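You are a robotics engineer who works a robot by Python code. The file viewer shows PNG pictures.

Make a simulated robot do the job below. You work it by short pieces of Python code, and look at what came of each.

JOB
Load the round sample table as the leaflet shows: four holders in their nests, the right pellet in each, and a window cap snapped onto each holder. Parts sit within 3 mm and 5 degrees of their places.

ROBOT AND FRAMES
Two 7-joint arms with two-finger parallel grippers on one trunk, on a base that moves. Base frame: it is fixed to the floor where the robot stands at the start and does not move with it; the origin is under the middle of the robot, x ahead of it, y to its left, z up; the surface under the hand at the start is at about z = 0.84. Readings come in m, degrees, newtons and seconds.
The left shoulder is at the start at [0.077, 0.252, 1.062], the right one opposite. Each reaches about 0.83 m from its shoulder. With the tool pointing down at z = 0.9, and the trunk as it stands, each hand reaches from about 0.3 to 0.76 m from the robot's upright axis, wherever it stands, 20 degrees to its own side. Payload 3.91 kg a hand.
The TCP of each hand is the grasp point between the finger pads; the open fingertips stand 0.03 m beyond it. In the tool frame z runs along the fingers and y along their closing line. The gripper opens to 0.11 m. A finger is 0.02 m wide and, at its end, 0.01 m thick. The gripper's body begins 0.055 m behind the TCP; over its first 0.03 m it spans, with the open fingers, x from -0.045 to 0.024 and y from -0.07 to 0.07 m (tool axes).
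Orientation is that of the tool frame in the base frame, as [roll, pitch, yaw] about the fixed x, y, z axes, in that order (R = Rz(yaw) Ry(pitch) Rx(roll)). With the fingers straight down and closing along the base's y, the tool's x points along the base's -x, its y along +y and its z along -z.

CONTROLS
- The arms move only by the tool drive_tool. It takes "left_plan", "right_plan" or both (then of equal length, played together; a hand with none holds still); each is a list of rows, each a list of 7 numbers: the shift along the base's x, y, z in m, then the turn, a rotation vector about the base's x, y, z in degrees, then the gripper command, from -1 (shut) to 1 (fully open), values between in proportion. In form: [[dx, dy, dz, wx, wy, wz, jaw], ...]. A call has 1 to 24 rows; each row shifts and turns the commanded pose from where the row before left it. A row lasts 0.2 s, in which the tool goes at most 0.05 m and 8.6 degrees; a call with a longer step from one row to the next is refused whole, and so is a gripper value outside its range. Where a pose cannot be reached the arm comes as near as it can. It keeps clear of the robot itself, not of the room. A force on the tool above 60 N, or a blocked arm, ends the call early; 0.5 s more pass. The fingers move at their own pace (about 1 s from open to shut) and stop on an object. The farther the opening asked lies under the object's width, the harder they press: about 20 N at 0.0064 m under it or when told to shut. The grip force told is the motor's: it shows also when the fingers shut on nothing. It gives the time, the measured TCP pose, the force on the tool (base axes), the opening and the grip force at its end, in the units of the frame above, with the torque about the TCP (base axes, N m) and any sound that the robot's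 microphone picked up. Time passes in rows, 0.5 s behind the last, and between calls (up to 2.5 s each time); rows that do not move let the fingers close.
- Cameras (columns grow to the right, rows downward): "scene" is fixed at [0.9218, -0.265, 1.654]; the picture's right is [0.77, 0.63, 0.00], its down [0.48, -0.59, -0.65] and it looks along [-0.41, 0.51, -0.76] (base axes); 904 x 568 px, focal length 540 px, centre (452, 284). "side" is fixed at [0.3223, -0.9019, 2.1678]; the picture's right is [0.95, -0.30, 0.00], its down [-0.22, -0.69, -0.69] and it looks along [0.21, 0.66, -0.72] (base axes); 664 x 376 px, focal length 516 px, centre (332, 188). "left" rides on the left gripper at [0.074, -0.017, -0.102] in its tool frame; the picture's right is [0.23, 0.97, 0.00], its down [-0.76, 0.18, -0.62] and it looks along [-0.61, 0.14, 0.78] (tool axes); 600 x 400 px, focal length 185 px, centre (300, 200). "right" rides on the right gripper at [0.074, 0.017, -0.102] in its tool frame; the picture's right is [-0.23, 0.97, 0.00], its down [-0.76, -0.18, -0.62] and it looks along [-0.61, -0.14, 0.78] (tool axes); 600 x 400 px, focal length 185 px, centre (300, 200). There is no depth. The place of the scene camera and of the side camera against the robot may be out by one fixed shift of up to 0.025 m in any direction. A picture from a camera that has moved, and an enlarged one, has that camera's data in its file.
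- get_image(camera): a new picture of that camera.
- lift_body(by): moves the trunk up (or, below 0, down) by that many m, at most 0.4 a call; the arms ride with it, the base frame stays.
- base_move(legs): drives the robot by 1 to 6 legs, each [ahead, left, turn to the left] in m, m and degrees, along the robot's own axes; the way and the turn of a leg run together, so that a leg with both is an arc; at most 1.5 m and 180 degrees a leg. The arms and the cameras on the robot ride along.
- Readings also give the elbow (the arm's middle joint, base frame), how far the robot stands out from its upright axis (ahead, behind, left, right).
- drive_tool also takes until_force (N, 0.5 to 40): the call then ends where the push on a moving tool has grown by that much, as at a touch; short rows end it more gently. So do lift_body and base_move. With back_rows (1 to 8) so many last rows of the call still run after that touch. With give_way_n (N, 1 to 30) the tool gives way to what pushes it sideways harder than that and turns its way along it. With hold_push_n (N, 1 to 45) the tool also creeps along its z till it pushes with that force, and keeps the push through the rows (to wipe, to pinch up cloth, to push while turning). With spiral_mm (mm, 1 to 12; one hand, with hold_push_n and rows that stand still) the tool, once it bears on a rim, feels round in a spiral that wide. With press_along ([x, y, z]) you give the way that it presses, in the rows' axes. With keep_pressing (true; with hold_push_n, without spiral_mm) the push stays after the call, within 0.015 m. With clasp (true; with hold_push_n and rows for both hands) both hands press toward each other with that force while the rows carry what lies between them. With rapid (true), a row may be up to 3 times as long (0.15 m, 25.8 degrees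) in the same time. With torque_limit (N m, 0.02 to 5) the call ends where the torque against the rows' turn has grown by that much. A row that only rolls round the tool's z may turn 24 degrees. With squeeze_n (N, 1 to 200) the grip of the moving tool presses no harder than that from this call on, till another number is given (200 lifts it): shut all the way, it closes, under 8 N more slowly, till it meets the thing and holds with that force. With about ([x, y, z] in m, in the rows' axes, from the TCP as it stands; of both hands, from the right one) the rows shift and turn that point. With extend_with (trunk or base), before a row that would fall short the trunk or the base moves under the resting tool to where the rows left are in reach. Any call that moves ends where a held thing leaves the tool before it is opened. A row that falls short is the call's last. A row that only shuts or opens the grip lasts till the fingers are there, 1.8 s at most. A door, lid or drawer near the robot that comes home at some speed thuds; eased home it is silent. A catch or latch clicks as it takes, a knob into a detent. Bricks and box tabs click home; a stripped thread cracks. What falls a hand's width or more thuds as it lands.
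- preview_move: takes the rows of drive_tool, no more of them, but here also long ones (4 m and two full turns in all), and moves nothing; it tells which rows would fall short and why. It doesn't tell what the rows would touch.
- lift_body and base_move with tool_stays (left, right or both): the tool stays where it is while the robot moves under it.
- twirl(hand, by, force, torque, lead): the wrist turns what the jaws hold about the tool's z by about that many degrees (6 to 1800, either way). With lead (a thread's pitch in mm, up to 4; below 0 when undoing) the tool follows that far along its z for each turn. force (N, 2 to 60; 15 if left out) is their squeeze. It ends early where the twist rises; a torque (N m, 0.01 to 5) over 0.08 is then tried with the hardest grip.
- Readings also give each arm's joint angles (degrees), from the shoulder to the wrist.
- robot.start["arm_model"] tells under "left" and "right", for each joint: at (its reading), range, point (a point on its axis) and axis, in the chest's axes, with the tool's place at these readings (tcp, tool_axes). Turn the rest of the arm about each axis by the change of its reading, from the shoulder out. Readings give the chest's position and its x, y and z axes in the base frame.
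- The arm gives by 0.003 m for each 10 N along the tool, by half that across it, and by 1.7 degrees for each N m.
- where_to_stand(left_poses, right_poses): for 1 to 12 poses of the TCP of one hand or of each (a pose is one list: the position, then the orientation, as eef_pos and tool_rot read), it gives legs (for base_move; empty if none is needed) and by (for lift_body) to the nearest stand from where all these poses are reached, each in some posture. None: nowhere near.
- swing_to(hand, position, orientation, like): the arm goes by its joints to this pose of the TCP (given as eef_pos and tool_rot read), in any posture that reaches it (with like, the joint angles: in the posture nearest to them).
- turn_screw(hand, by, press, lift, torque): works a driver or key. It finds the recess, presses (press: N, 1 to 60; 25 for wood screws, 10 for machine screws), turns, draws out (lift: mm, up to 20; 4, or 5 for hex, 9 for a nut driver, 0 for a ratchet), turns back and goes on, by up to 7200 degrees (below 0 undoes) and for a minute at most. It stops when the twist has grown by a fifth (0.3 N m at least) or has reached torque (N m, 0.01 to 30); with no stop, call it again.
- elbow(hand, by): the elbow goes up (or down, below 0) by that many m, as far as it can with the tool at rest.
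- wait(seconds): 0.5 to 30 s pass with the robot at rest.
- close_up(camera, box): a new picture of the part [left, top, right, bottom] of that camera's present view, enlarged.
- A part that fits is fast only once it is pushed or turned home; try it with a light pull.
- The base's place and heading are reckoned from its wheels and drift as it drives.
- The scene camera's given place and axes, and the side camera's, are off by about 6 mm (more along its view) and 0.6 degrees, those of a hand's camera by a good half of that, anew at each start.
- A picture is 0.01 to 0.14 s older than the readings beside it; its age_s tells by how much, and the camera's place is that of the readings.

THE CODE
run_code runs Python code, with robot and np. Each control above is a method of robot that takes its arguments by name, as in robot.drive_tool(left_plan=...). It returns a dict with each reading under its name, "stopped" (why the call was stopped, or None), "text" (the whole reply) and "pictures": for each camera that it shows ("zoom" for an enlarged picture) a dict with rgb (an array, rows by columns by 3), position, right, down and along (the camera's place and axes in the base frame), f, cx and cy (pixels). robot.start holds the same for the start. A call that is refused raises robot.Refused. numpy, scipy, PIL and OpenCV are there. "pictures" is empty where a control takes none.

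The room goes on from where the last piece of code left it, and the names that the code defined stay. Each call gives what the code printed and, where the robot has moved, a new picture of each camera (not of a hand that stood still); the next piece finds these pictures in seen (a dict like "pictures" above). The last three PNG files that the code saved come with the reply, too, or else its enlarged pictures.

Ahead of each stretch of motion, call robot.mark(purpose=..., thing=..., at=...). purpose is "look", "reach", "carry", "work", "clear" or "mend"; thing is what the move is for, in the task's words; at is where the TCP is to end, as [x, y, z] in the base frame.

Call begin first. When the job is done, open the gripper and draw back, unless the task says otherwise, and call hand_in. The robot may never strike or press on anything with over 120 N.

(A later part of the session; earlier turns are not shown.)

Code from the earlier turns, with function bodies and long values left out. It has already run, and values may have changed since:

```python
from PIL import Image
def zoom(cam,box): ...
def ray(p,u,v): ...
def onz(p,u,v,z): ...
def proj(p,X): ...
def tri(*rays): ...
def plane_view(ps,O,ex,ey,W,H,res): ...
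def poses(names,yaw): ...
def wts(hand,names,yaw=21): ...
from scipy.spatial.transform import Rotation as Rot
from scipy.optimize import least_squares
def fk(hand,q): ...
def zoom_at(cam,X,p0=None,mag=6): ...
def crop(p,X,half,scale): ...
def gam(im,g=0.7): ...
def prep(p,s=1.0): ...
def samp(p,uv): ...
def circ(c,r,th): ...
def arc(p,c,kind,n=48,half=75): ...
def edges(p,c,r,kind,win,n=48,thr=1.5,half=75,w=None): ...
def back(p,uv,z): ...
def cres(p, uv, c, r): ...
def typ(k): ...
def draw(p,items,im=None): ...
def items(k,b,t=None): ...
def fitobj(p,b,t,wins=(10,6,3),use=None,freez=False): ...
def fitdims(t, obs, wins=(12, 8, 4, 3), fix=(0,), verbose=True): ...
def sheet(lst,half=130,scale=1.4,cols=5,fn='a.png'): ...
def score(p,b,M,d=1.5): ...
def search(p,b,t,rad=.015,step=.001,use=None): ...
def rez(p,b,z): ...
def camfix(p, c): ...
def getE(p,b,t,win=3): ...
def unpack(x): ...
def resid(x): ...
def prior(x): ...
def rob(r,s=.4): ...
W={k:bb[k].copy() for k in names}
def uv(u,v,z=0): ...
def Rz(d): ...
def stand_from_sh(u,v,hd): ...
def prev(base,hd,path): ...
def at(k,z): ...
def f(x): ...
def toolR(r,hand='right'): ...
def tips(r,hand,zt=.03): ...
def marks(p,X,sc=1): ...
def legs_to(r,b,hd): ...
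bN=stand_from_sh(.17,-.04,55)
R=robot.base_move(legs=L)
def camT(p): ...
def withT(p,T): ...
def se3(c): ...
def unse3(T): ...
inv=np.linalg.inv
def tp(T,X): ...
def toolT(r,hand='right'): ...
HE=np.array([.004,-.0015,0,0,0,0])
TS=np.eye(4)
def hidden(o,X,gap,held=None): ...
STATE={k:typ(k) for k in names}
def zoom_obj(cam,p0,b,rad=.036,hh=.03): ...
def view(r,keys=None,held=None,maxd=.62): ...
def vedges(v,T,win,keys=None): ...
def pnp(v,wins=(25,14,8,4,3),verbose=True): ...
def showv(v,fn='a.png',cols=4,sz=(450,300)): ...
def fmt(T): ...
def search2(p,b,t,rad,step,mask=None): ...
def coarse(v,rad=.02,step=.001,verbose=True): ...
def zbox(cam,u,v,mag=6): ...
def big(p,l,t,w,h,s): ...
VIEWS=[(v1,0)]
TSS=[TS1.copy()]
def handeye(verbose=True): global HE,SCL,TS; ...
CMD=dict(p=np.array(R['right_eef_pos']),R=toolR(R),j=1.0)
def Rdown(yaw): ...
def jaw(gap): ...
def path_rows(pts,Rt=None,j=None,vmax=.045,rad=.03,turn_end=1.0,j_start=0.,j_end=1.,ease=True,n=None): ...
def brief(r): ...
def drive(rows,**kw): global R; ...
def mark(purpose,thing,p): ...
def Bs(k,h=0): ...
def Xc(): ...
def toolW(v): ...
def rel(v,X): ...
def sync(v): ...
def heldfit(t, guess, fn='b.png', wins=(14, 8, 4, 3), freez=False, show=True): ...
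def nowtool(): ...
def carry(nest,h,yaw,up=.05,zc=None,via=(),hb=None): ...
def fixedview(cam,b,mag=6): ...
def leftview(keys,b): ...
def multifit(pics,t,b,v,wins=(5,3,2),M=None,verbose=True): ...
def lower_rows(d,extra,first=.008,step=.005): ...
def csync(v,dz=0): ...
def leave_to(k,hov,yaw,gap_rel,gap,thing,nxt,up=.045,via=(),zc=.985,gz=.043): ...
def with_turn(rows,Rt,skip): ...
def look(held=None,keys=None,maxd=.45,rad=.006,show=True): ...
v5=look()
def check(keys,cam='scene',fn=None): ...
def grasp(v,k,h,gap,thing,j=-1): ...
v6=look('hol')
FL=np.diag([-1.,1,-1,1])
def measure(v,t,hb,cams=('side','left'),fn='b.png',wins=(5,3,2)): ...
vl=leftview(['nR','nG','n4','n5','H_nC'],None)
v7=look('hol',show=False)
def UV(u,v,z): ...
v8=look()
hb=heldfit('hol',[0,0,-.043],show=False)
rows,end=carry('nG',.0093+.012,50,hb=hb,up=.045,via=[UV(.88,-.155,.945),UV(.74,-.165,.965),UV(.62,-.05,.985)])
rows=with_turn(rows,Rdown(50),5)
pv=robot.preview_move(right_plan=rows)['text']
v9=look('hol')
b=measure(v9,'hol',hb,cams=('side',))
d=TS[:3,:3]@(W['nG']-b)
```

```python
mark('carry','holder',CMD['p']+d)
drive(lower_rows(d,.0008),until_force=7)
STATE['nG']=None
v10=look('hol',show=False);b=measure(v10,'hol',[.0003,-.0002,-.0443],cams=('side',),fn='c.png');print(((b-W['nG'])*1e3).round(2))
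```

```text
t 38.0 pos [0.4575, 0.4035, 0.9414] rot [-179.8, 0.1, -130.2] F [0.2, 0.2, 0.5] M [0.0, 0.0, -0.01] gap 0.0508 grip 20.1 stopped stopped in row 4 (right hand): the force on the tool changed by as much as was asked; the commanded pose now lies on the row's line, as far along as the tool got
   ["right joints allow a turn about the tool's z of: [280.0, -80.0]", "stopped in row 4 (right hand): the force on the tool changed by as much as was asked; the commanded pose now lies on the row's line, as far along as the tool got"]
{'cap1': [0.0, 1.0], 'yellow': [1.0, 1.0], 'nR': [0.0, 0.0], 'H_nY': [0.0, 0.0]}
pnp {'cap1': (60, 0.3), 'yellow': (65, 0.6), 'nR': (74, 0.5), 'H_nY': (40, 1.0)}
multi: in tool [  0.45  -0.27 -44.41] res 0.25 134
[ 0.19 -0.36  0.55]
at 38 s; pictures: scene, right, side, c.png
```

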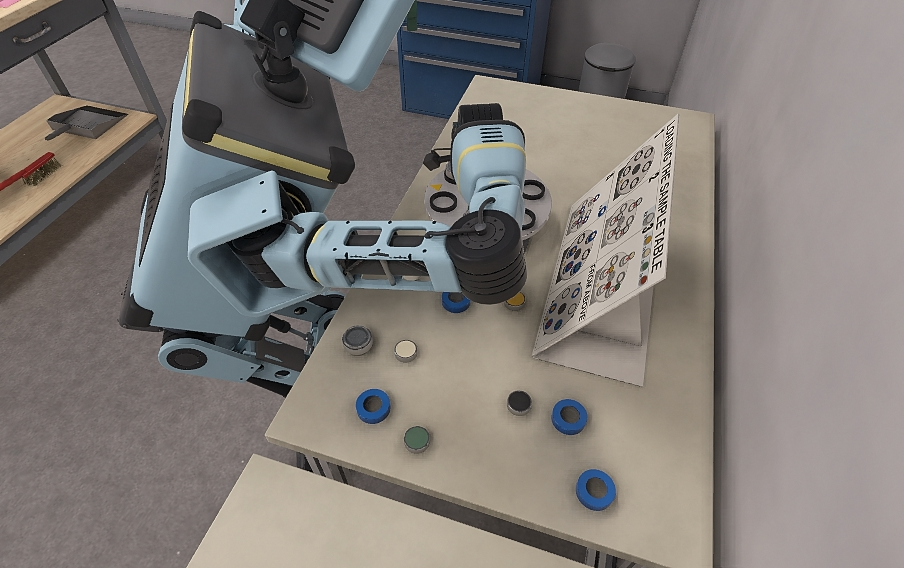

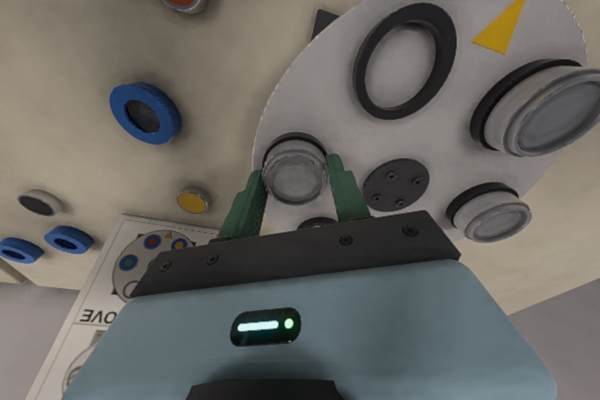

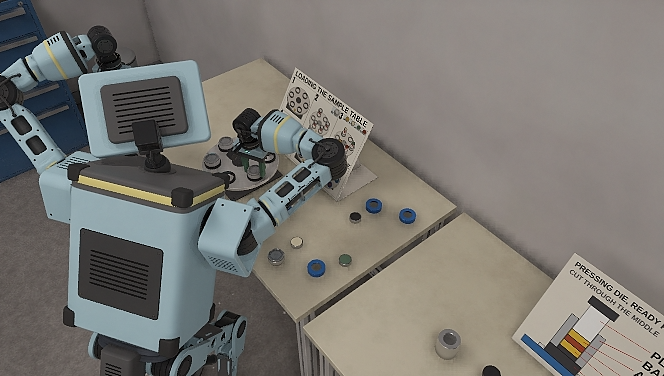

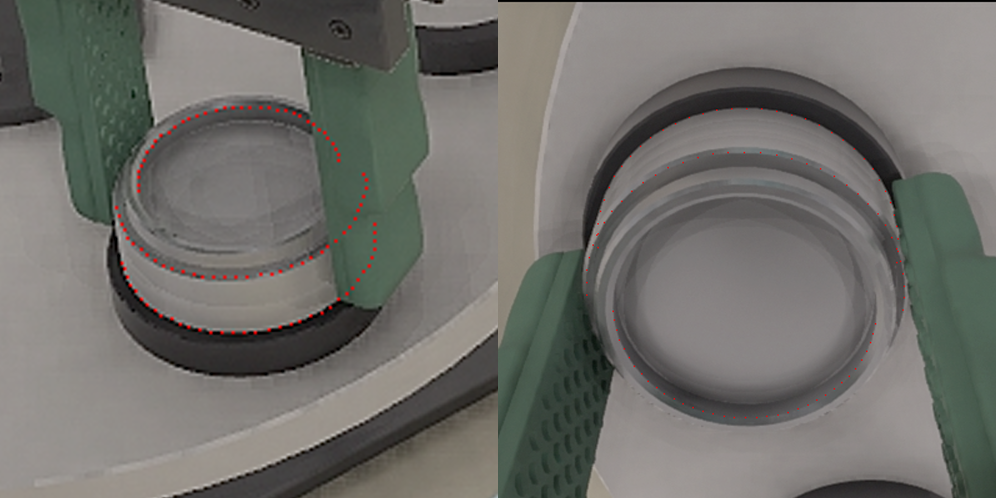

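```python
csync(v10)
W['H_nG']=b.copy();STATE['H_nG']='hol'
mark('clear','holder',CMD['p']+[0,0,.06])
drive([[0,0,0,0,0,0,jaw(.066)]])
drive(path_rows([CMD['p']+[0,0,.06]],None,jaw(.072),n=3))
print(R['robot x, y, heading'],R['chest position'])
baseF=R['robot x, y, heading']
L=legs_to(R,tp(TS,bN),R['robot x, y, heading'][2]);print(L)
mark('reach','holder',Bs('h1',.043))
p_before=np.array(R['robot x, y, heading'])
R=robot.base_move(legs=L);brief(R);print(R['robot x, y, heading'],R['chest position'])
```

```text
model-cmd mm [-0.3 -0.1 -0.6] rot [-0.1  -0.13 -0.15]
t 38.5 pos [0.4575, 0.4035, 0.9414] rot [-179.8, 0.1, -130.2] F [0.3, 0.2, -0.1] M [-0.02, -0.01, -0.02] gap 0.0662 grip 0.0 stopped None
   ["right joints allow a turn about the tool's z of: [280.0, -80.0]"]
   cmd-meas mm [-0.3 -0.1 -0.6]
t 39.5 pos [0.4576, 0.404, 1.0024] rot [-179.8, 0.1, -130.2] F [-0.1, -0.2, 1.0] M [-0.01, 0.0, -0.02] gap 0.0722 grip 0.1 stopped None
   ["right joints allow a turn about the tool's z of: [280.0, -80.0]"]
   cmd-meas mm [-0.4 -0.6 -1.6]
[0.1038, 0.109, 56.1] [0.1419, 0.1561, 1.0727]
[[-0.09999848513476883, 0.15062794121186007, 0.0]]
t 41.9 pos [0.2732, 0.4056, 1.0014] rot [-179.7, 0.0, -130.0] F [-0.9, -1.0, -0.5] M [0.0, 0.02, 0.01] gap 0.0722 grip 0.1 stopped None
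[-0.0754, 0.105, 56.1] [-0.0419, 0.156, 1.0743]
at 42 s; pictures: scene, right, left, side
```

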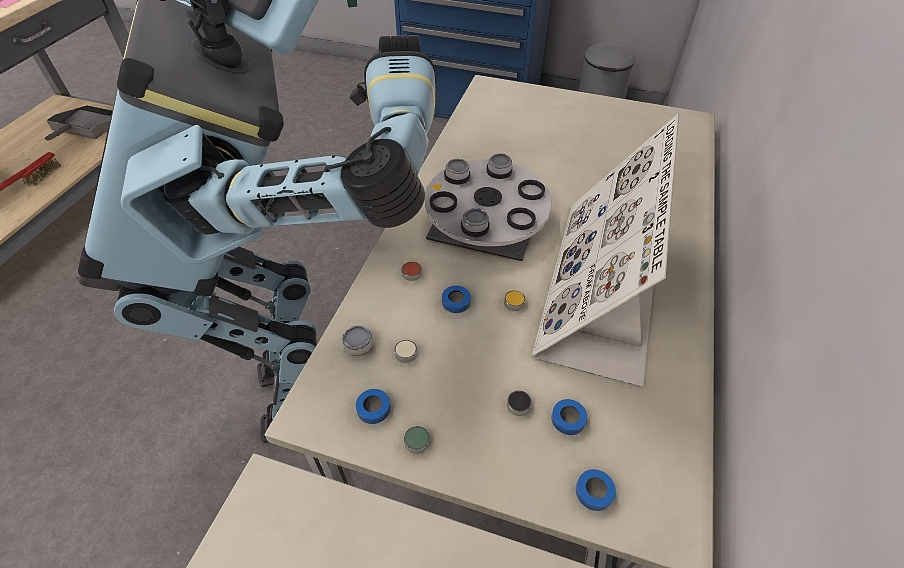

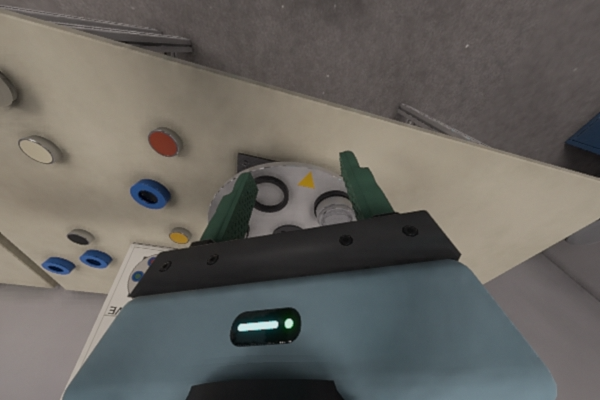

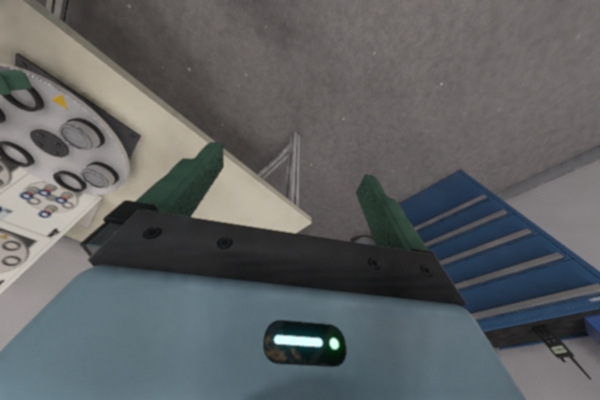

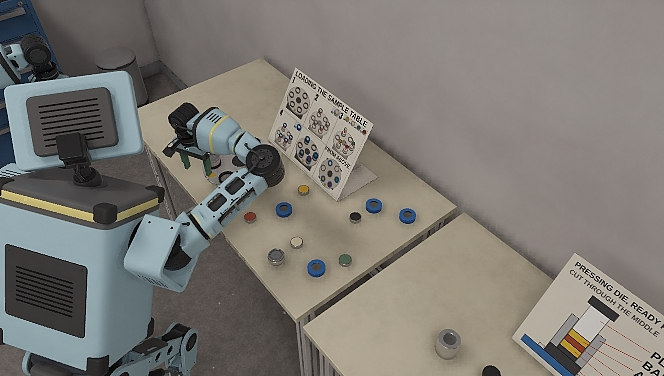

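```python
v11=view(R,maxd=.62);coarse(v11,.02,.001);pnp(v11,(8,4,3));showv(v11)
TSS.append(v11['Tc']@se3(HE)@inv(v11['T']));VIEWS+= [(v5,0),(v6,0),(v8,0),(v9,0),(v11,1)];handeye()
lst=check(['H_nC','H_nY','H_nG','nR','n4','n5'])
for k in ('H_nC','H_nY','H_nG'):
    p=fixedview('scene',W[k]+[0,0,.01]);b,e,n=fitobj(p,W[k],'hol',wins=(4,3,2));print(k,((b-W[k])*1e3).round(2));W[k]=b
# profile of the pocket's far wall, seen from the scene camera
p=fixedview('scene',W['H_nG']+[0,0,.015]);b=W['H_nG'];th=arc(p,b,'far',16,20)
hs=np.arange(.018,.036,.0005)
print([(round(h*1e3,1),int(samp(p,proj(p,circ(b+[0,0,h],.02055,th))).mean())) for h in hs])
Image.fromarray(gam(crop(p,b+[0,0,.015],110,5))).save('c.png')
```

```text
{'red': [-4.0, 0.0], 'cap1': [-4.0, 0.0], 'yellow': [-4.0, 0.0], 'cream': [-2.0, 0.0], 'nR': [-4.0, -1.0], 'H_nY': [-4.0, -1.0]}
pnp {'red': (63, 0.4), 'cap1': (60, 0.4), 'yellow': (43, 0.4), 'cream': (67, 0.5), 'nR': (56, 0.3), 'H_nY': (30, 0.8)}
HE [ 3.7 -1.  -2.4] mm [-0.1  -0.13  0.  ] deg hw 9.63 scale -0.0028 corners [[0.0, 0.1], [0.5, 2.3], [-0.2, -0.2], [-0.5, -1.7]]
TS [2.8 5.2 0.2] mm [0.07 0.06 1.19] deg [-2.3 16.2 -0. ]
TS [-0.6  2.7  0.4] mm [0.01 0.03 1.34] deg [-6.7 16.   0.1]
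 view [ 0.  -0.   0.6] [ 0.06  0.05 -0.  ]
 view [-0.   0.8  0.5] [-0.15  0.22  0.12]
 view [0.4 0.5 0.9] [0.05 0.05 0.01]
 view [-0.4 -0.5 -0.1] [-0.03 -0.08 -0.01]
 view [ 0.7 -0.1 -0.1] [-0.04 -0.07  0.11]
 view [-0.  0. -0.] [ 0.08 -0.03  0.  ]
scene H_nC [0.7  0.42] 0.24 70
scene H_nY [-0.1   0.64] 0.3 70
scene H_nG [ 0.04 -0.28] 0.27 72
scene nR [ 0.05 -0.  ] 0.25 92
scene n4 [0.02 0.03] 0.25 94
scene n5 [-0.02 -0.05] 0.22 94
H_nC [-0.35  0.17  0.  ]
H_nY [-0.15  0.25  0.  ]
H_nG [-0.15  0.08  0.  ]
[(np.float64(18.0), 74), (np.float64(18.5), 72), (np.float64(19.0), 71), (np.float64(19.5), 69), (np.float64(20.0), 67), (np.float64(20.5), 65), (np.float64(21.0), 63), (np.float64(21.5), 61), (np.float64(22.0), 58), (np.float64(22.5), 55), (np.float64(23.0), 52), (np.float64(23.5), 49), (np.float64(24.0), 48), (np.float64(24.5), 50), (np.float64(25.0), 51), (np.float64(25.5), 46), (np.float64(26.0), 44), (np.float64(26.5), 45), (np.float64(27.0), 47), (np.float64(27.5), 50), (np.float64(28.0), 52), (np.float64(28.5), 56), (np.float64(29.0), 68), (np.float64(29.5), 85), (np.float64(30.0), 94), (np.float64(30.5), 96), (np.float64(31.0), 93), (np.float64(31.5), 91), (np.float64(32.0), 98), (np.float64(32.5), 111), (np.float64(33.0), 118), (np.float64(33.5), 118), (np.float64(34.0), 118), (np.float64(34.5), 117), (np.float64(35.0), 117), (np.float64(35.5), 117)]
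at 42 s; pictures: a.png, c.png
```

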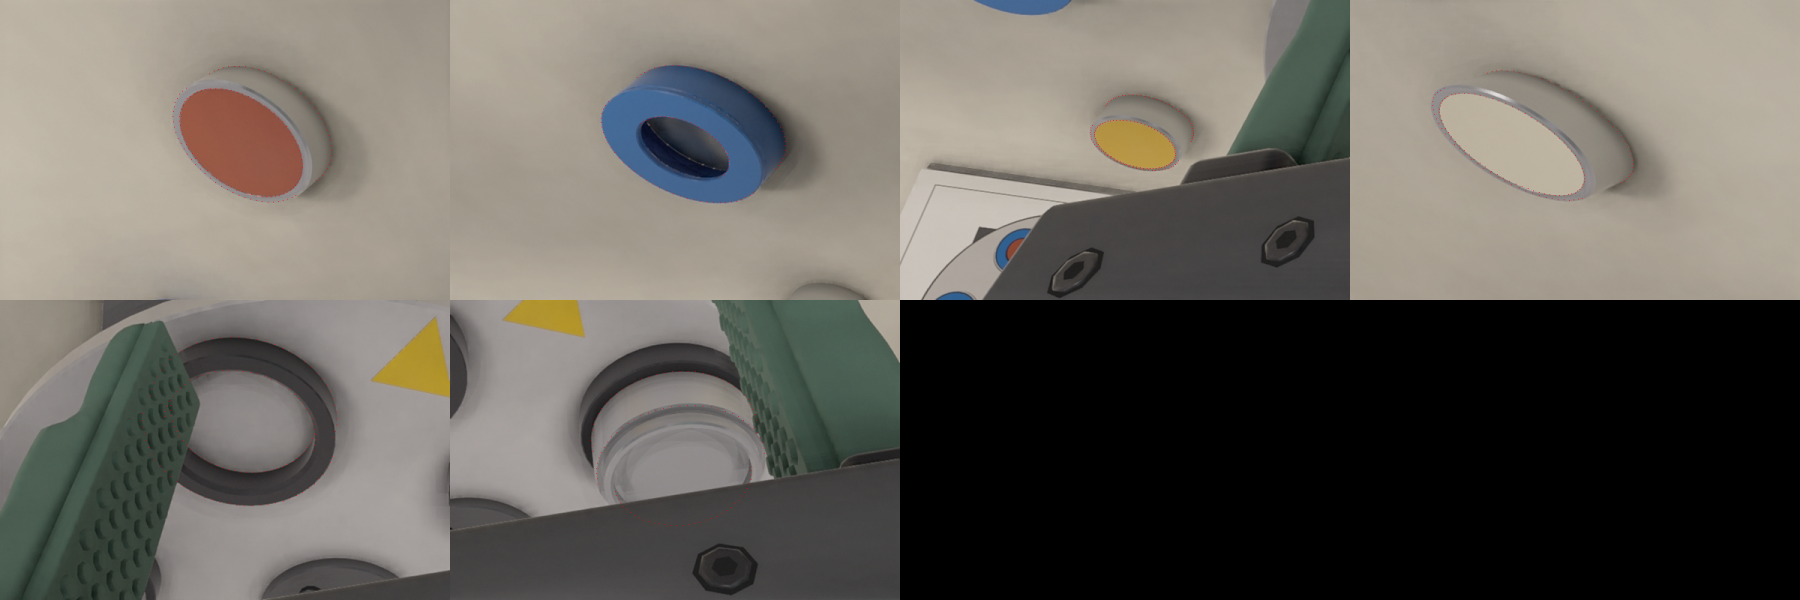

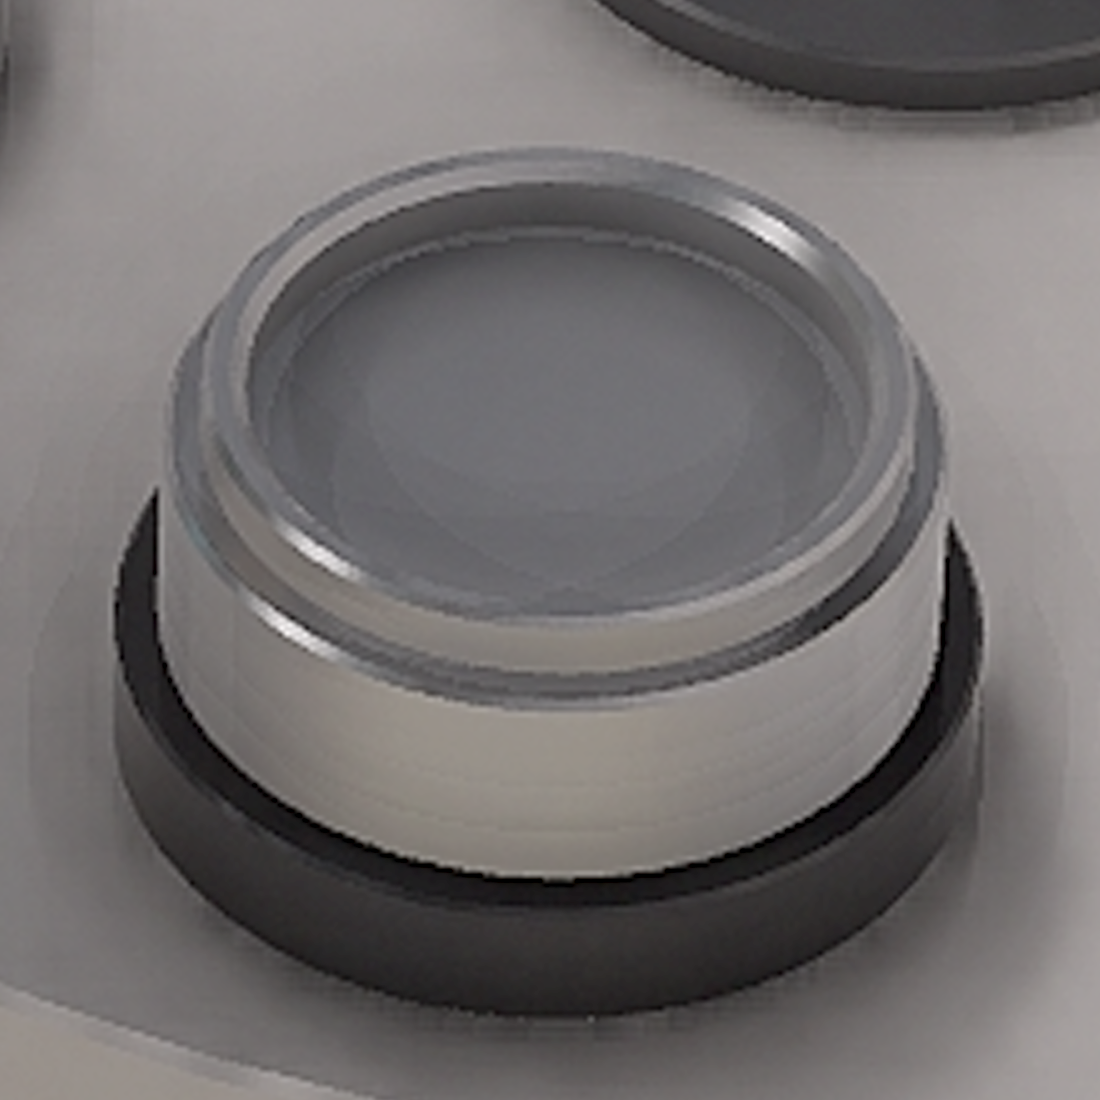

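```python
csync(v11)
CMD['R']=Rdown(50)
end=Bs('h1',.075)
rows=path_rows([end+[-.03,.06,.045],end+[0,0,.025],end],Rdown(28),jaw(.072),turn_end=.85,vmax=.044)
pv=robot.preview_move(right_plan=rows)['text'];print(len(rows),pv);assert 'every row' in pv
mark('reach','holder',Bs('h1',.043));drive(rows);print(R['right_joint angles'],R['right_elbow'])
v12=look();csync(v12)
```

```text
model-cmd mm [-186.    -0.9    0.4] rot [-0.09 -0.17  0.04]
11 every row is in reach
t 44.6 pos [0.4549, 0.0754, 0.9137] rot [-179.9, 0.0, -152.1] F [-0.8, -0.4, 0.3] M [-0.01, 0.0, -0.01] gap 0.0722 grip 0.1 stopped None
   ["right joints allow a turn about the tool's z of: [290.0, -40.0]"]
   cmd-meas mm [-0.9 -0.6  0.6]
[137.0, 110.8, -92.6, 138.2, -85.0, 101.6, -123.5] [0.3959, -0.2209, 1.0404]
{'red': [1.0, -1.0], 'h1': [1.0, 1.0], 'cream': [0.0, 1.0]}
pnp {'red': (72, 0.7), 'h1': (58, 0.6), 'cream': (30, 0.5)}
model-cmd mm [ 0.9 -1.9 -1. ] rot [ 0.5  -0.41  0.09]
at 45 s; pictures: scene, right, side, a.png
```

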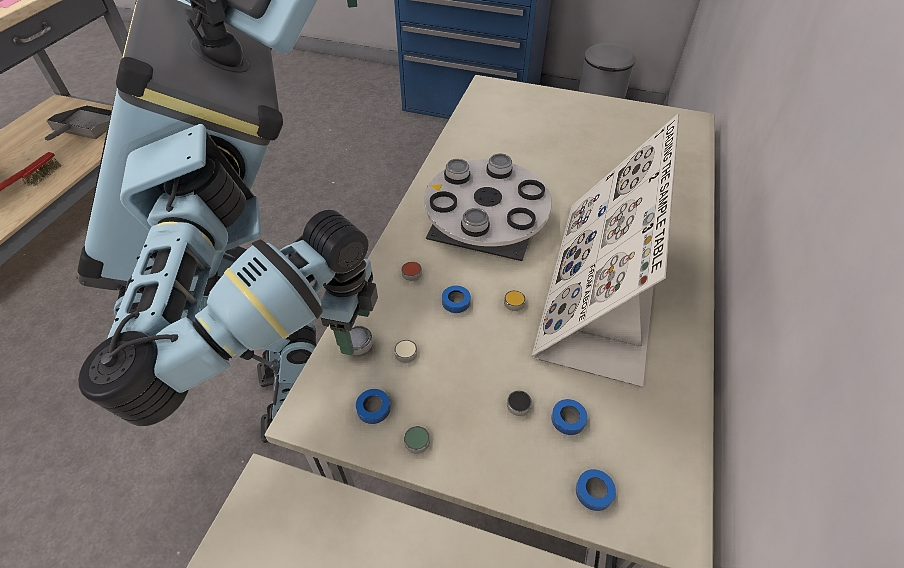

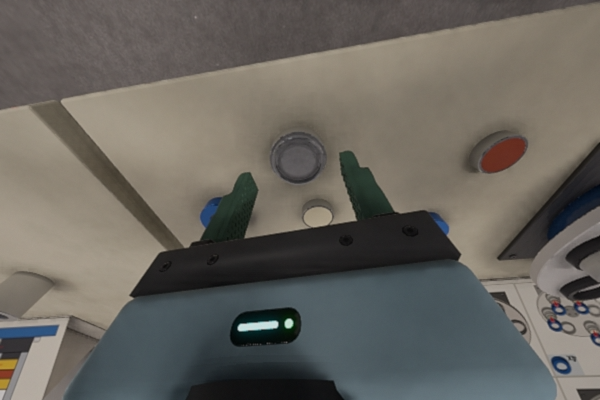

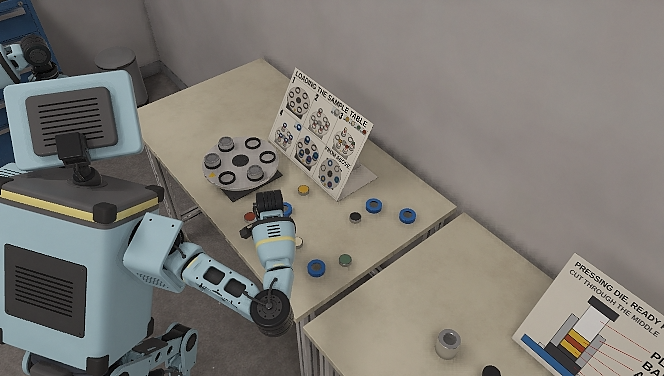

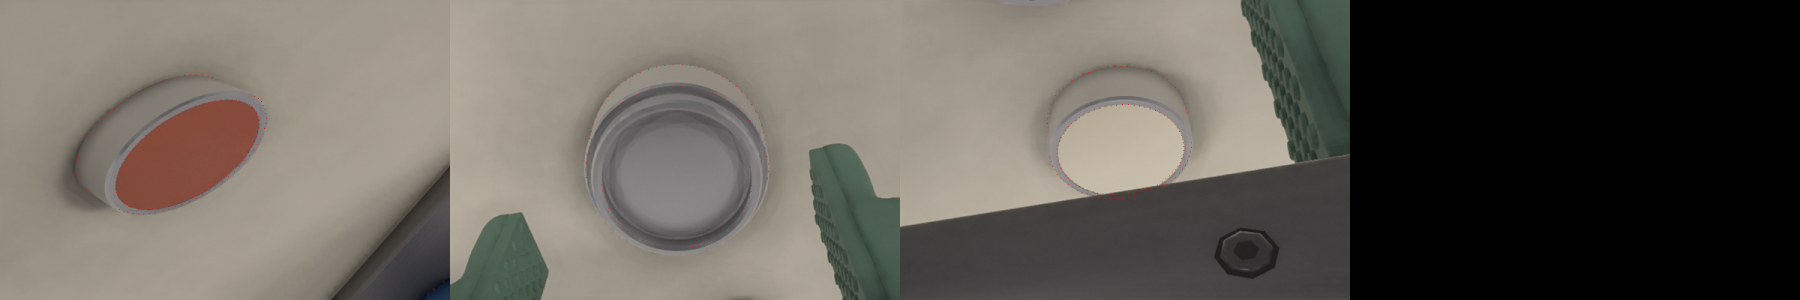

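```python
def pnp(v,wins=(8,4,3),verbose=True):
    T=v['T'];Rp=(inv(TS)@v['Tc']@se3(HE))[:3,:3] if 'Tc' in v and not v.get('free') else None
    for win in wins:
        E=vedges(v,T,win)
        def f(x):
            Tx=T@se3(x);pr=[] if Rp is None else [Rot.from_matrix(Tx[:3,:3]@Rp.T).as_rotvec(degrees=True)/np.array([.04,.04,.08])]
            return np.concatenate([rob(cres(withT(z,Tx),e,c,r),max(.5,win/6)) for k,z,e,c,r in E]+[x[:3]/.005,x[3:]/.01]+pr)
        s=least_squares(f,np.zeros(6),x_scale=[.001]*3+[.003]*3,max_nfev=15);T=T@se3(s.x)
    v['T']=T;v['E']=E
    if verbose:
        d={}
        for k,z,e,c,r in E: d.setdefault(k,[]).extend(np.abs(cres(withT(z,T),e,c,r)))
        print('pnp',{k:(len(a),round(float(np.median(a)),1)) for k,a in d.items()})
    return T
pnp(v12);csync(v12)
grasp(v12,'h1',.043,.066,'holder')
hb=heldfit('hol',[0,0,-.0435],show=False)
assert abs(R['right_finger_gap']-.0505)<.002
rows,end=carry('nR',.0093+.012,45,hb=hb)
pv=robot.preview_move(right_plan=rows)['text'];print(len(rows),pv);assert 'every row' in pv
mark('carry','holder',end-[0,0,.0213])
drive(rows);print(R['right_joint angles'],R['right_elbow'])
v13=look('hol');csync(v13)
b=measure(v13,'hol',hb,cams=('side',));d=TS[:3,:3]@(W['nR']+[0,0,.0005]-b);print(d*1e3)
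```

```text
pnp {'red': (69, 0.5), 'h1': (56, 0.3), 'cream': (28, 0.7)}
model-cmd mm [-0.2  0.5  1.7] rot [-0.16 -0.04 -0.06]
grasp delta [ -0.7   1.4 -32.7]
t 46.4 pos [0.455, 0.0785, 0.8815] rot [-179.9, 0.0, -152.2] F [-0.4, -0.2, 0.5] M [-0.02, 0.02, -0.02] gap 0.0505 grip 19.9 stopped None
   ["right joints allow a turn about the tool's z of: [290.0, -40.0]"]
   cmd-meas mm [-1.  -3.7  0.8]
held [ 3.00e-02 -3.60e-01 -4.35e+01] res 0.24 82
12 every row is in reach
t 49.5 pos [0.3571, 0.4185, 0.96] rot [-179.6, -0.1, -134.7] F [0.0, -0.6, -1.9] M [0.0, 0.02, 0.03] gap 0.0505 grip 20.4 stopped None
   ["right joints allow a turn about the tool's z of: [280.0, -60.0]"]
   cmd-meas mm [ 0.1 -2.9  1.4]
[133.6, 41.1, -88.9, 104.8, -79.7, 96.2, -104.5] [0.4877, 0.1431, 1.108]
{'red': [2.0, 0.0], 'cap1': [2.0, 1.0], 'yellow': [1.0, 1.0], 'cream': [3.0, 0.0], 'H_nY': [2.0, -1.0]}
pnp {'red': (74, 0.4), 'cap1': (60, 0.4), 'yellow': (44, 0.7), 'cream': (24, 0.5), 'H_nY': (57, 0.3)}
model-cmd mm [-1.1  2.1  0.2] rot [-0.22 -0.17  0.22]
multi: in tool [ -0.07  -0.2  -43.22] res 0.28 136
[  1.12187954  -1.9561674  -21.32364098]
at 49 s; pictures: scene, right, side, a.png, b.png
```

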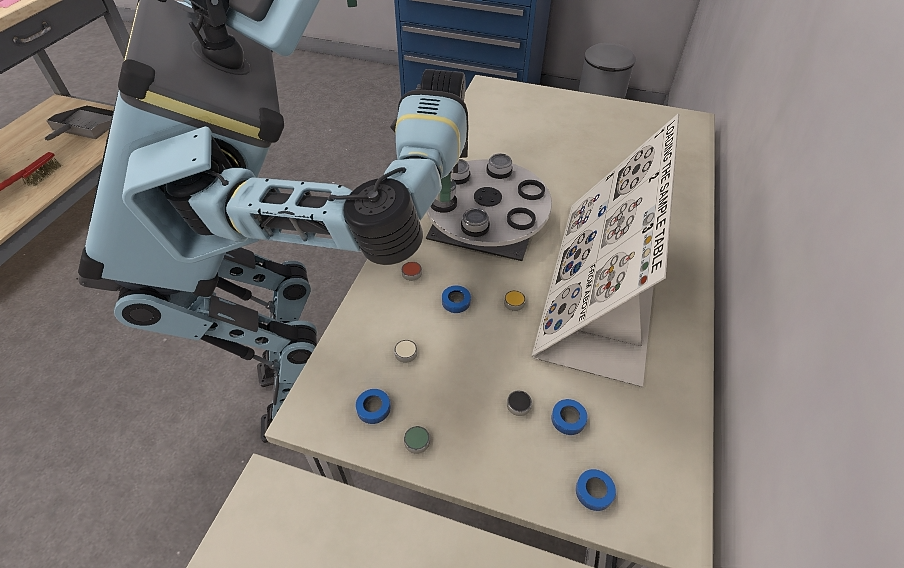

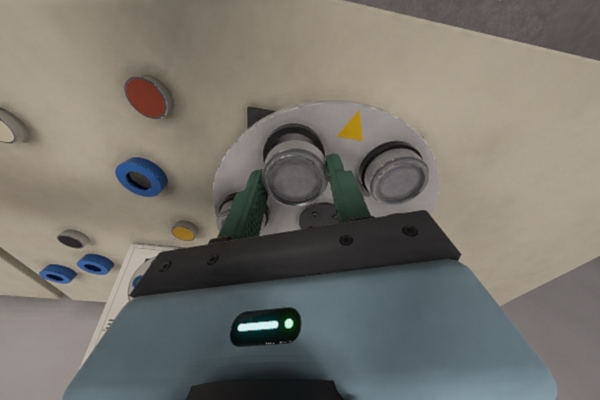

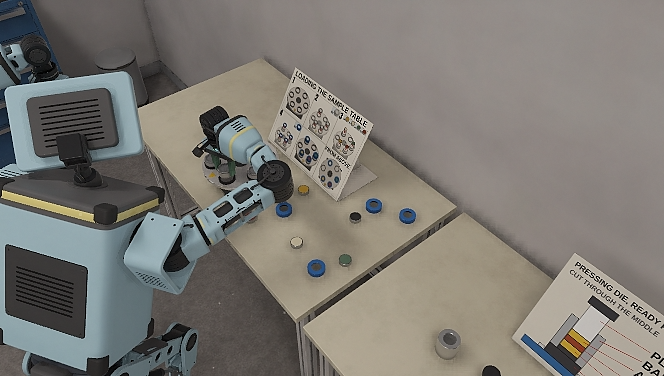

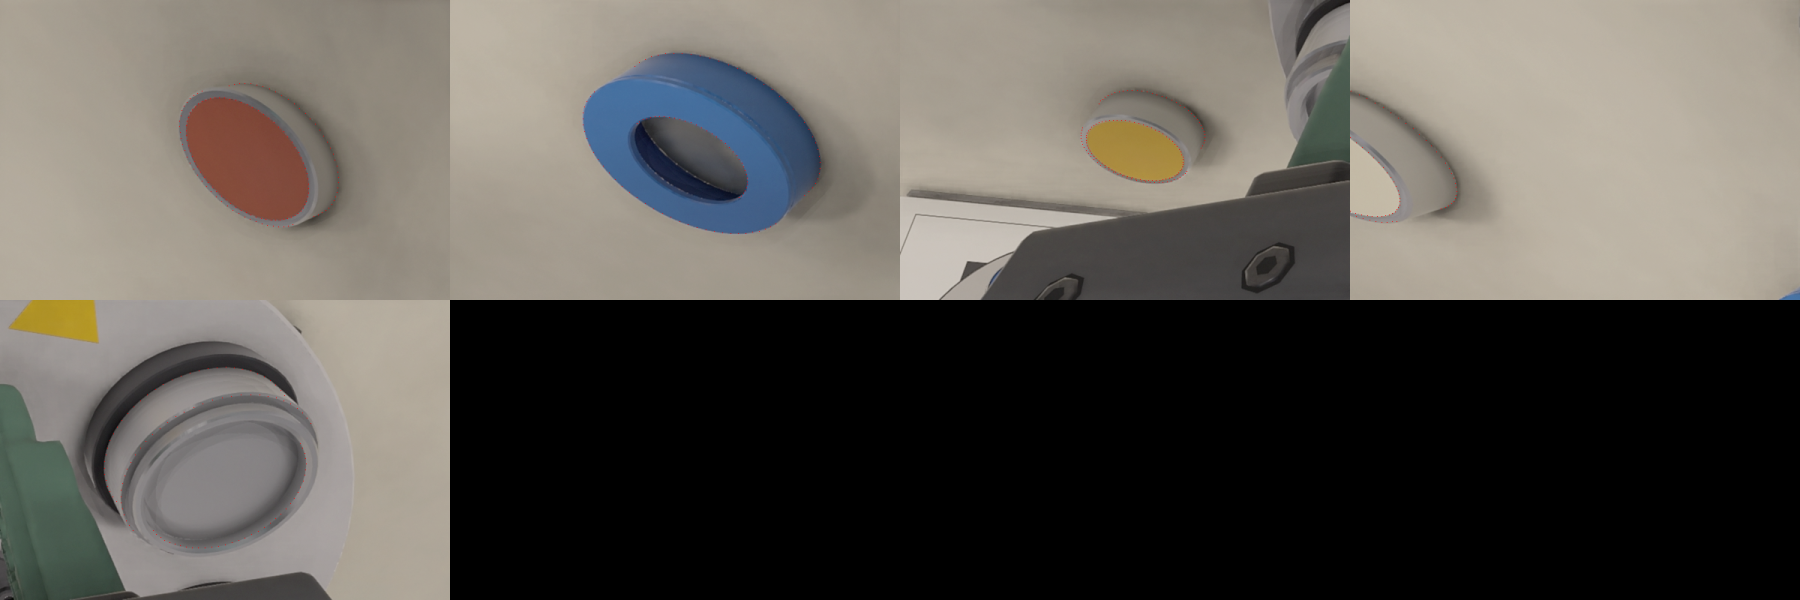

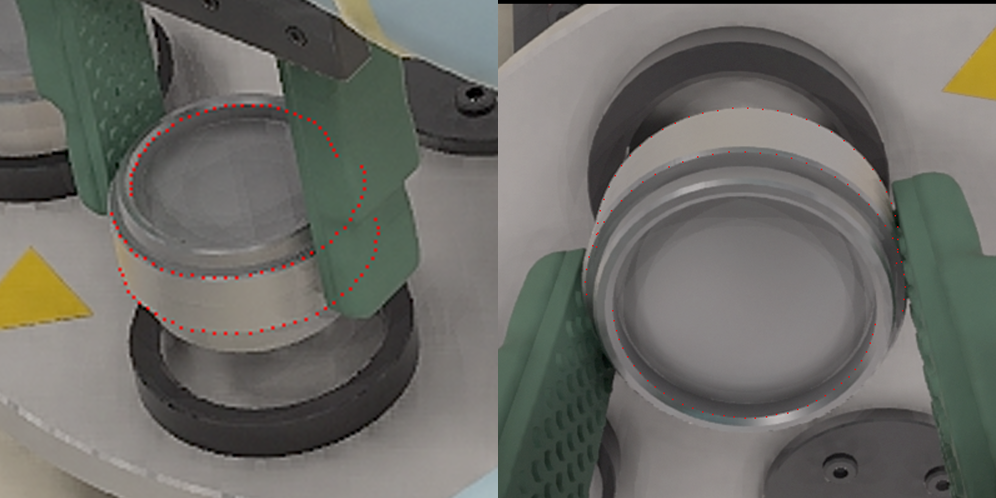

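```python
mark('carry','holder',CMD['p']+d)
drive(lower_rows(d,.0008),until_force=7)
STATE['nR']=None
v14=look('hol',show=False);b=measure(v14,'hol',[0,-.0002,-.0432],cams=('side',),fn='c.png');print(((b-W['nR'])*1e3).round(2))
assert abs(b[2]-W['nR'][2]-.0005)<.0012
csync(v14);W['H_nR']=b.copy();W['H_nR'][2]=W['nR'][2]+.0005;STATE['H_nR']='hol'
```

```text
t 50.7 pos [0.3586, 0.417, 0.9391] rot [-179.7, -0.1, -134.7] F [0.0, -0.3, 1.1] M [0.0, 0.02, -0.01] gap 0.0505 grip 19.9 stopped None
   ["right joints allow a turn about the tool's z of: [280.0, -60.0]"]
   cmd-meas mm [-1.3 -1.3  0.4]
{'red': [1.0, 2.0], 'cap1': [-0.0, 2.0], 'yellow': [-1.0, 2.0], 'H_nY': [2.0, 1.0]}
pnp {'red': (71, 0.4), 'cap1': (60, 0.3), 'yellow': (24, 0.5), 'H_nY': (35, 0.6)}
multi: in tool [ -0.07  -0.23 -43.21] res 0.28 139
[ 0.33 -0.56  0.66]
model-cmd mm [ 0.3 -0.5  1. ] rot [-0.21 -0.13  0.28]
at 51 s; pictures: scene, right, side, c.png
```

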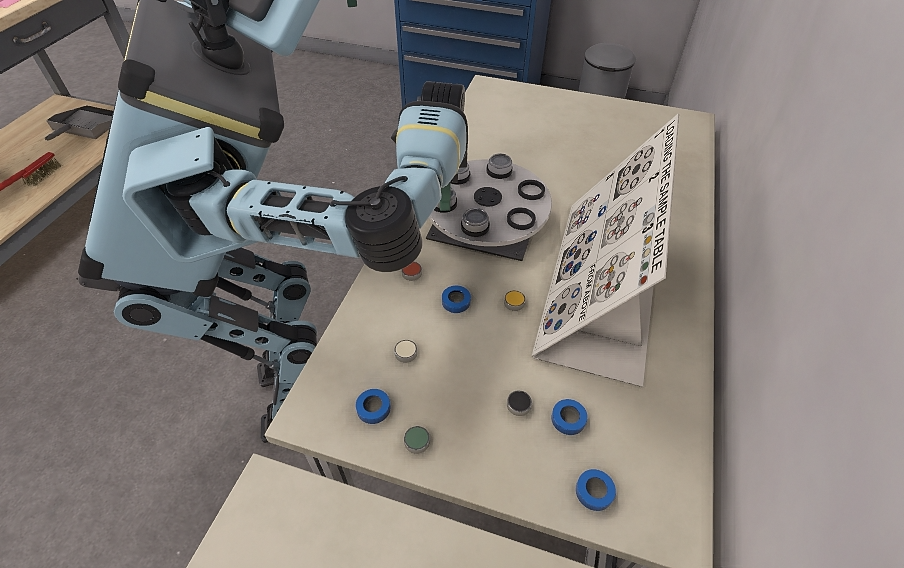

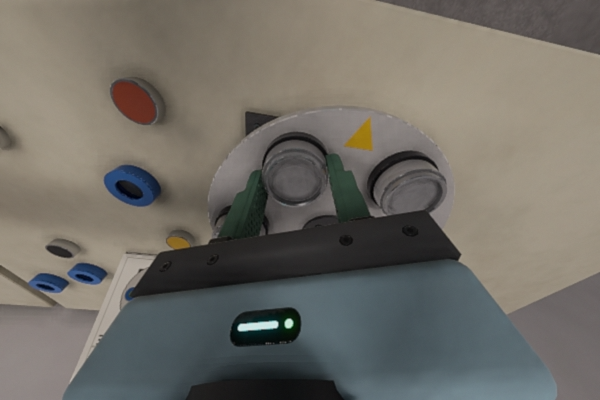

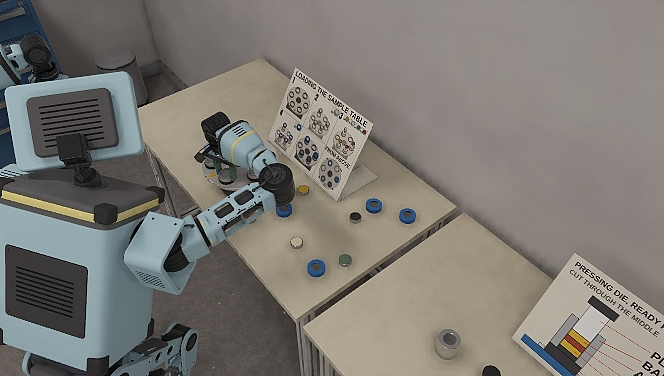

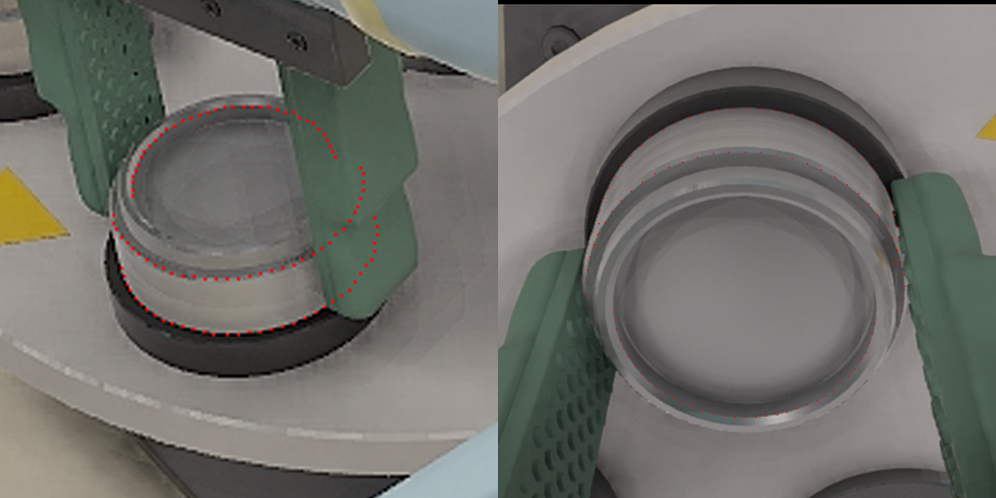

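```python
rows=leave_to('red',.06,42,.066,.058,'holder','red pellet',gz=.0365)
v15=look();csync(v15)
lst=check(['H_nC','H_nY','H_nG','H_nR'],fn='c.png')
```

```text
t 51.3 pos [0.3591, 0.4174, 0.9386] rot [-179.7, -0.1, -134.7] F [-0.2, 0.2, 0.6] M [0.01, 0.01, -0.02] gap 0.0655 grip 0.1 stopped None
   ["right joints allow a turn about the tool's z of: [280.0, -60.0]"]
   cmd-meas mm [-1.5 -2.2  1.9]
7 every row is in reach
t 53.3 pos [0.405, 0.267, 0.8973] rot [-179.8, 0.1, -137.8] F [-0.6, 0.2, -0.3] M [-0.03, 0.0, -0.01] gap 0.0575 grip 0.0 stopped None
   ["right joints allow a turn about the tool's z of: [280.0, -60.0]"]
   cmd-meas mm [-0.1 -2.4  2.1]
[129.0, 71.0, -92.5, 129.4, -86.0, 91.7, -107.5] [0.5052, -0.0246, 1.0788]
{'red': [1.0, 1.0], 'cream': [1.0, 1.0], 'green': [1.0, 1.0]}
pnp {'red': (79, 0.4), 'cream': (60, 0.8), 'green': (46, 0.8)}
model-cmd mm [-0.4 -1.  -1.7] rot [-0.07  0.03  0.19]
scene H_nC [0.69 0.46] 0.23 72
scene H_nY [-0.19  0.77] 0.26 72
scene H_nG [ 0.02 -0.38] 0.28 72
scene H_nR [ 0.29 -0.49] 0.25 72
at 53 s; pictures: scene, right, side, a.png, c.png
```

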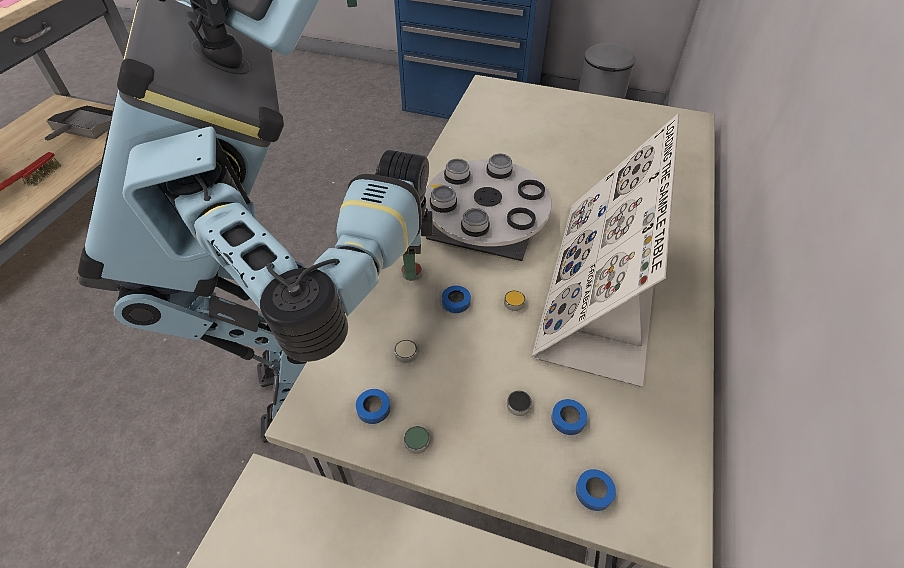

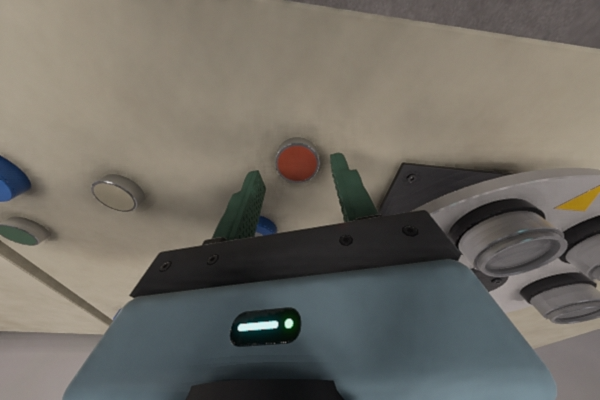

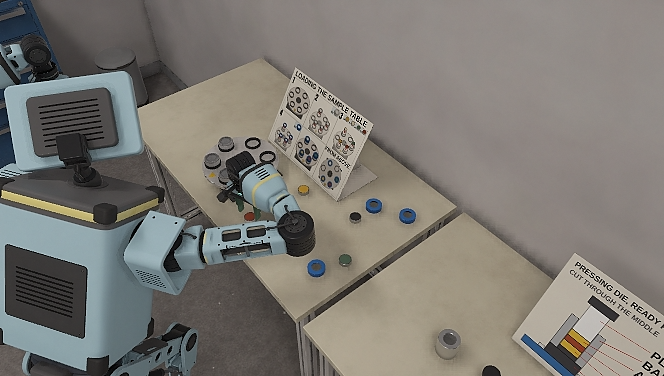

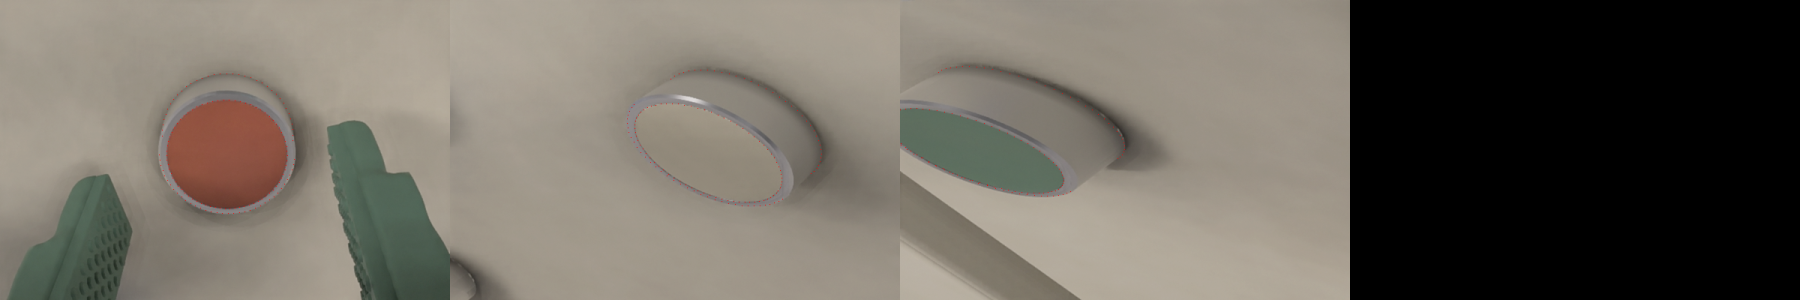

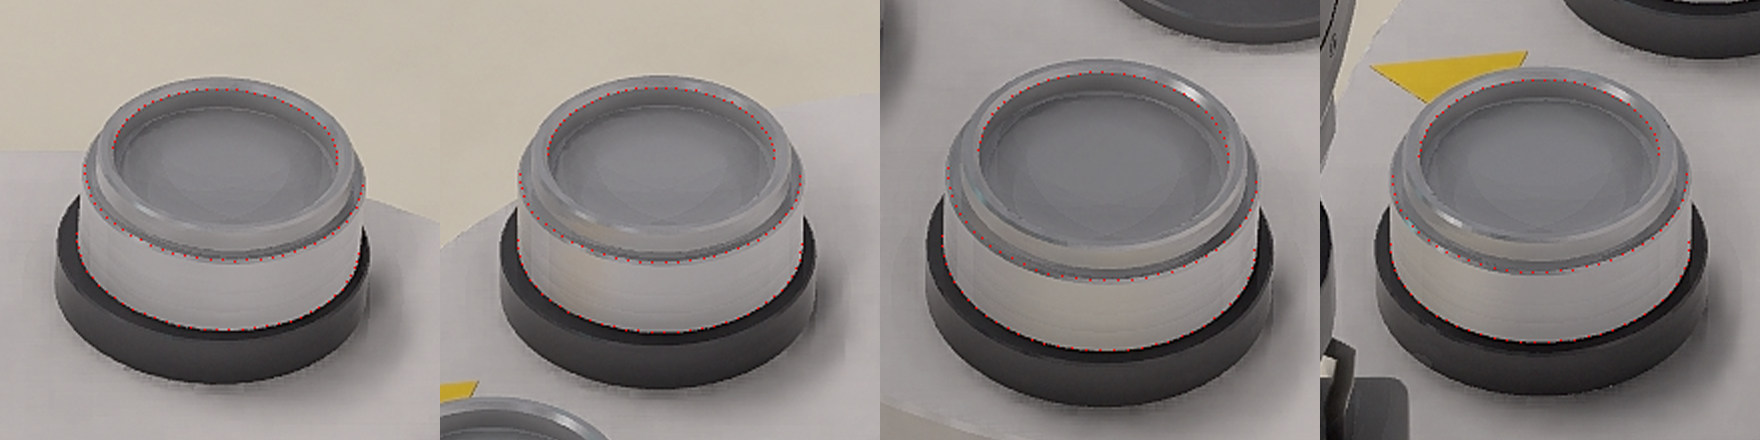

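```python
for (p,t,b),k in zip(lst,['H_nC','H_nY','H_nG','H_nR']): W[k]=b.copy()
FLOOR=.0253
def carry(nest,h,yaw,up=.05,zc=None,via=(),hb=None,skip=1):
    end=Bs(nest,h)-(Rz(yaw)@np.array([hb[0],hb[1],hb[2]]))
    p=CMD['p'];zc=zc or end[2]+.02
    pts=[[p[0],p[1],p[2]+up]]+[np.array(a) for a in via]
    dirn=end-pts[-1];dirn[2]=0;Ld=np.linalg.norm(dirn);dirn/=Ld
    if not len(via):
        a=np.array(pts[-1])+dirn*min(.12,Ld*.35);a[2]=zc;pts.append(a)
    pts+=[[end[0],end[1],zc],end]
    rows=path_rows(pts,None,None,rad=.03,vmax=.042)
    return with_turn(rows,Rdown(yaw),skip),end
def go(rows,purpose,thing,p):
    pv=robot.preview_move(right_plan=rows)['text'];print(len(rows),pv);assert 'every row' in pv
    mark(purpose,thing,p);drive(rows);print(R['right_joint angles'],R['right_elbow'])
grasp(v15,'red',.0365,.054,'red pellet',j=jaw(.0355))
hb=heldfit('pel',[0,0,-.0365],freez=True)
```

```text
grasp delta [  0.4   1.  -21.8]
t 54.8 pos [0.4068, 0.2675, 0.8752] rot [-179.8, 0.1, -137.8] F [0.0, -0.8, 1.1] M [-0.02, 0.01, 0.01] gap 0.0393 grip 9.4 stopped None
   ["right joints allow a turn about the tool's z of: [280.0, -60.0]"]
   cmd-meas mm [-1.9 -2.9  0.7]
held [ -0.85  -0.29 -36.75] res 0.36 98
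at 55 s; pictures: scene, right, side, b.png
```

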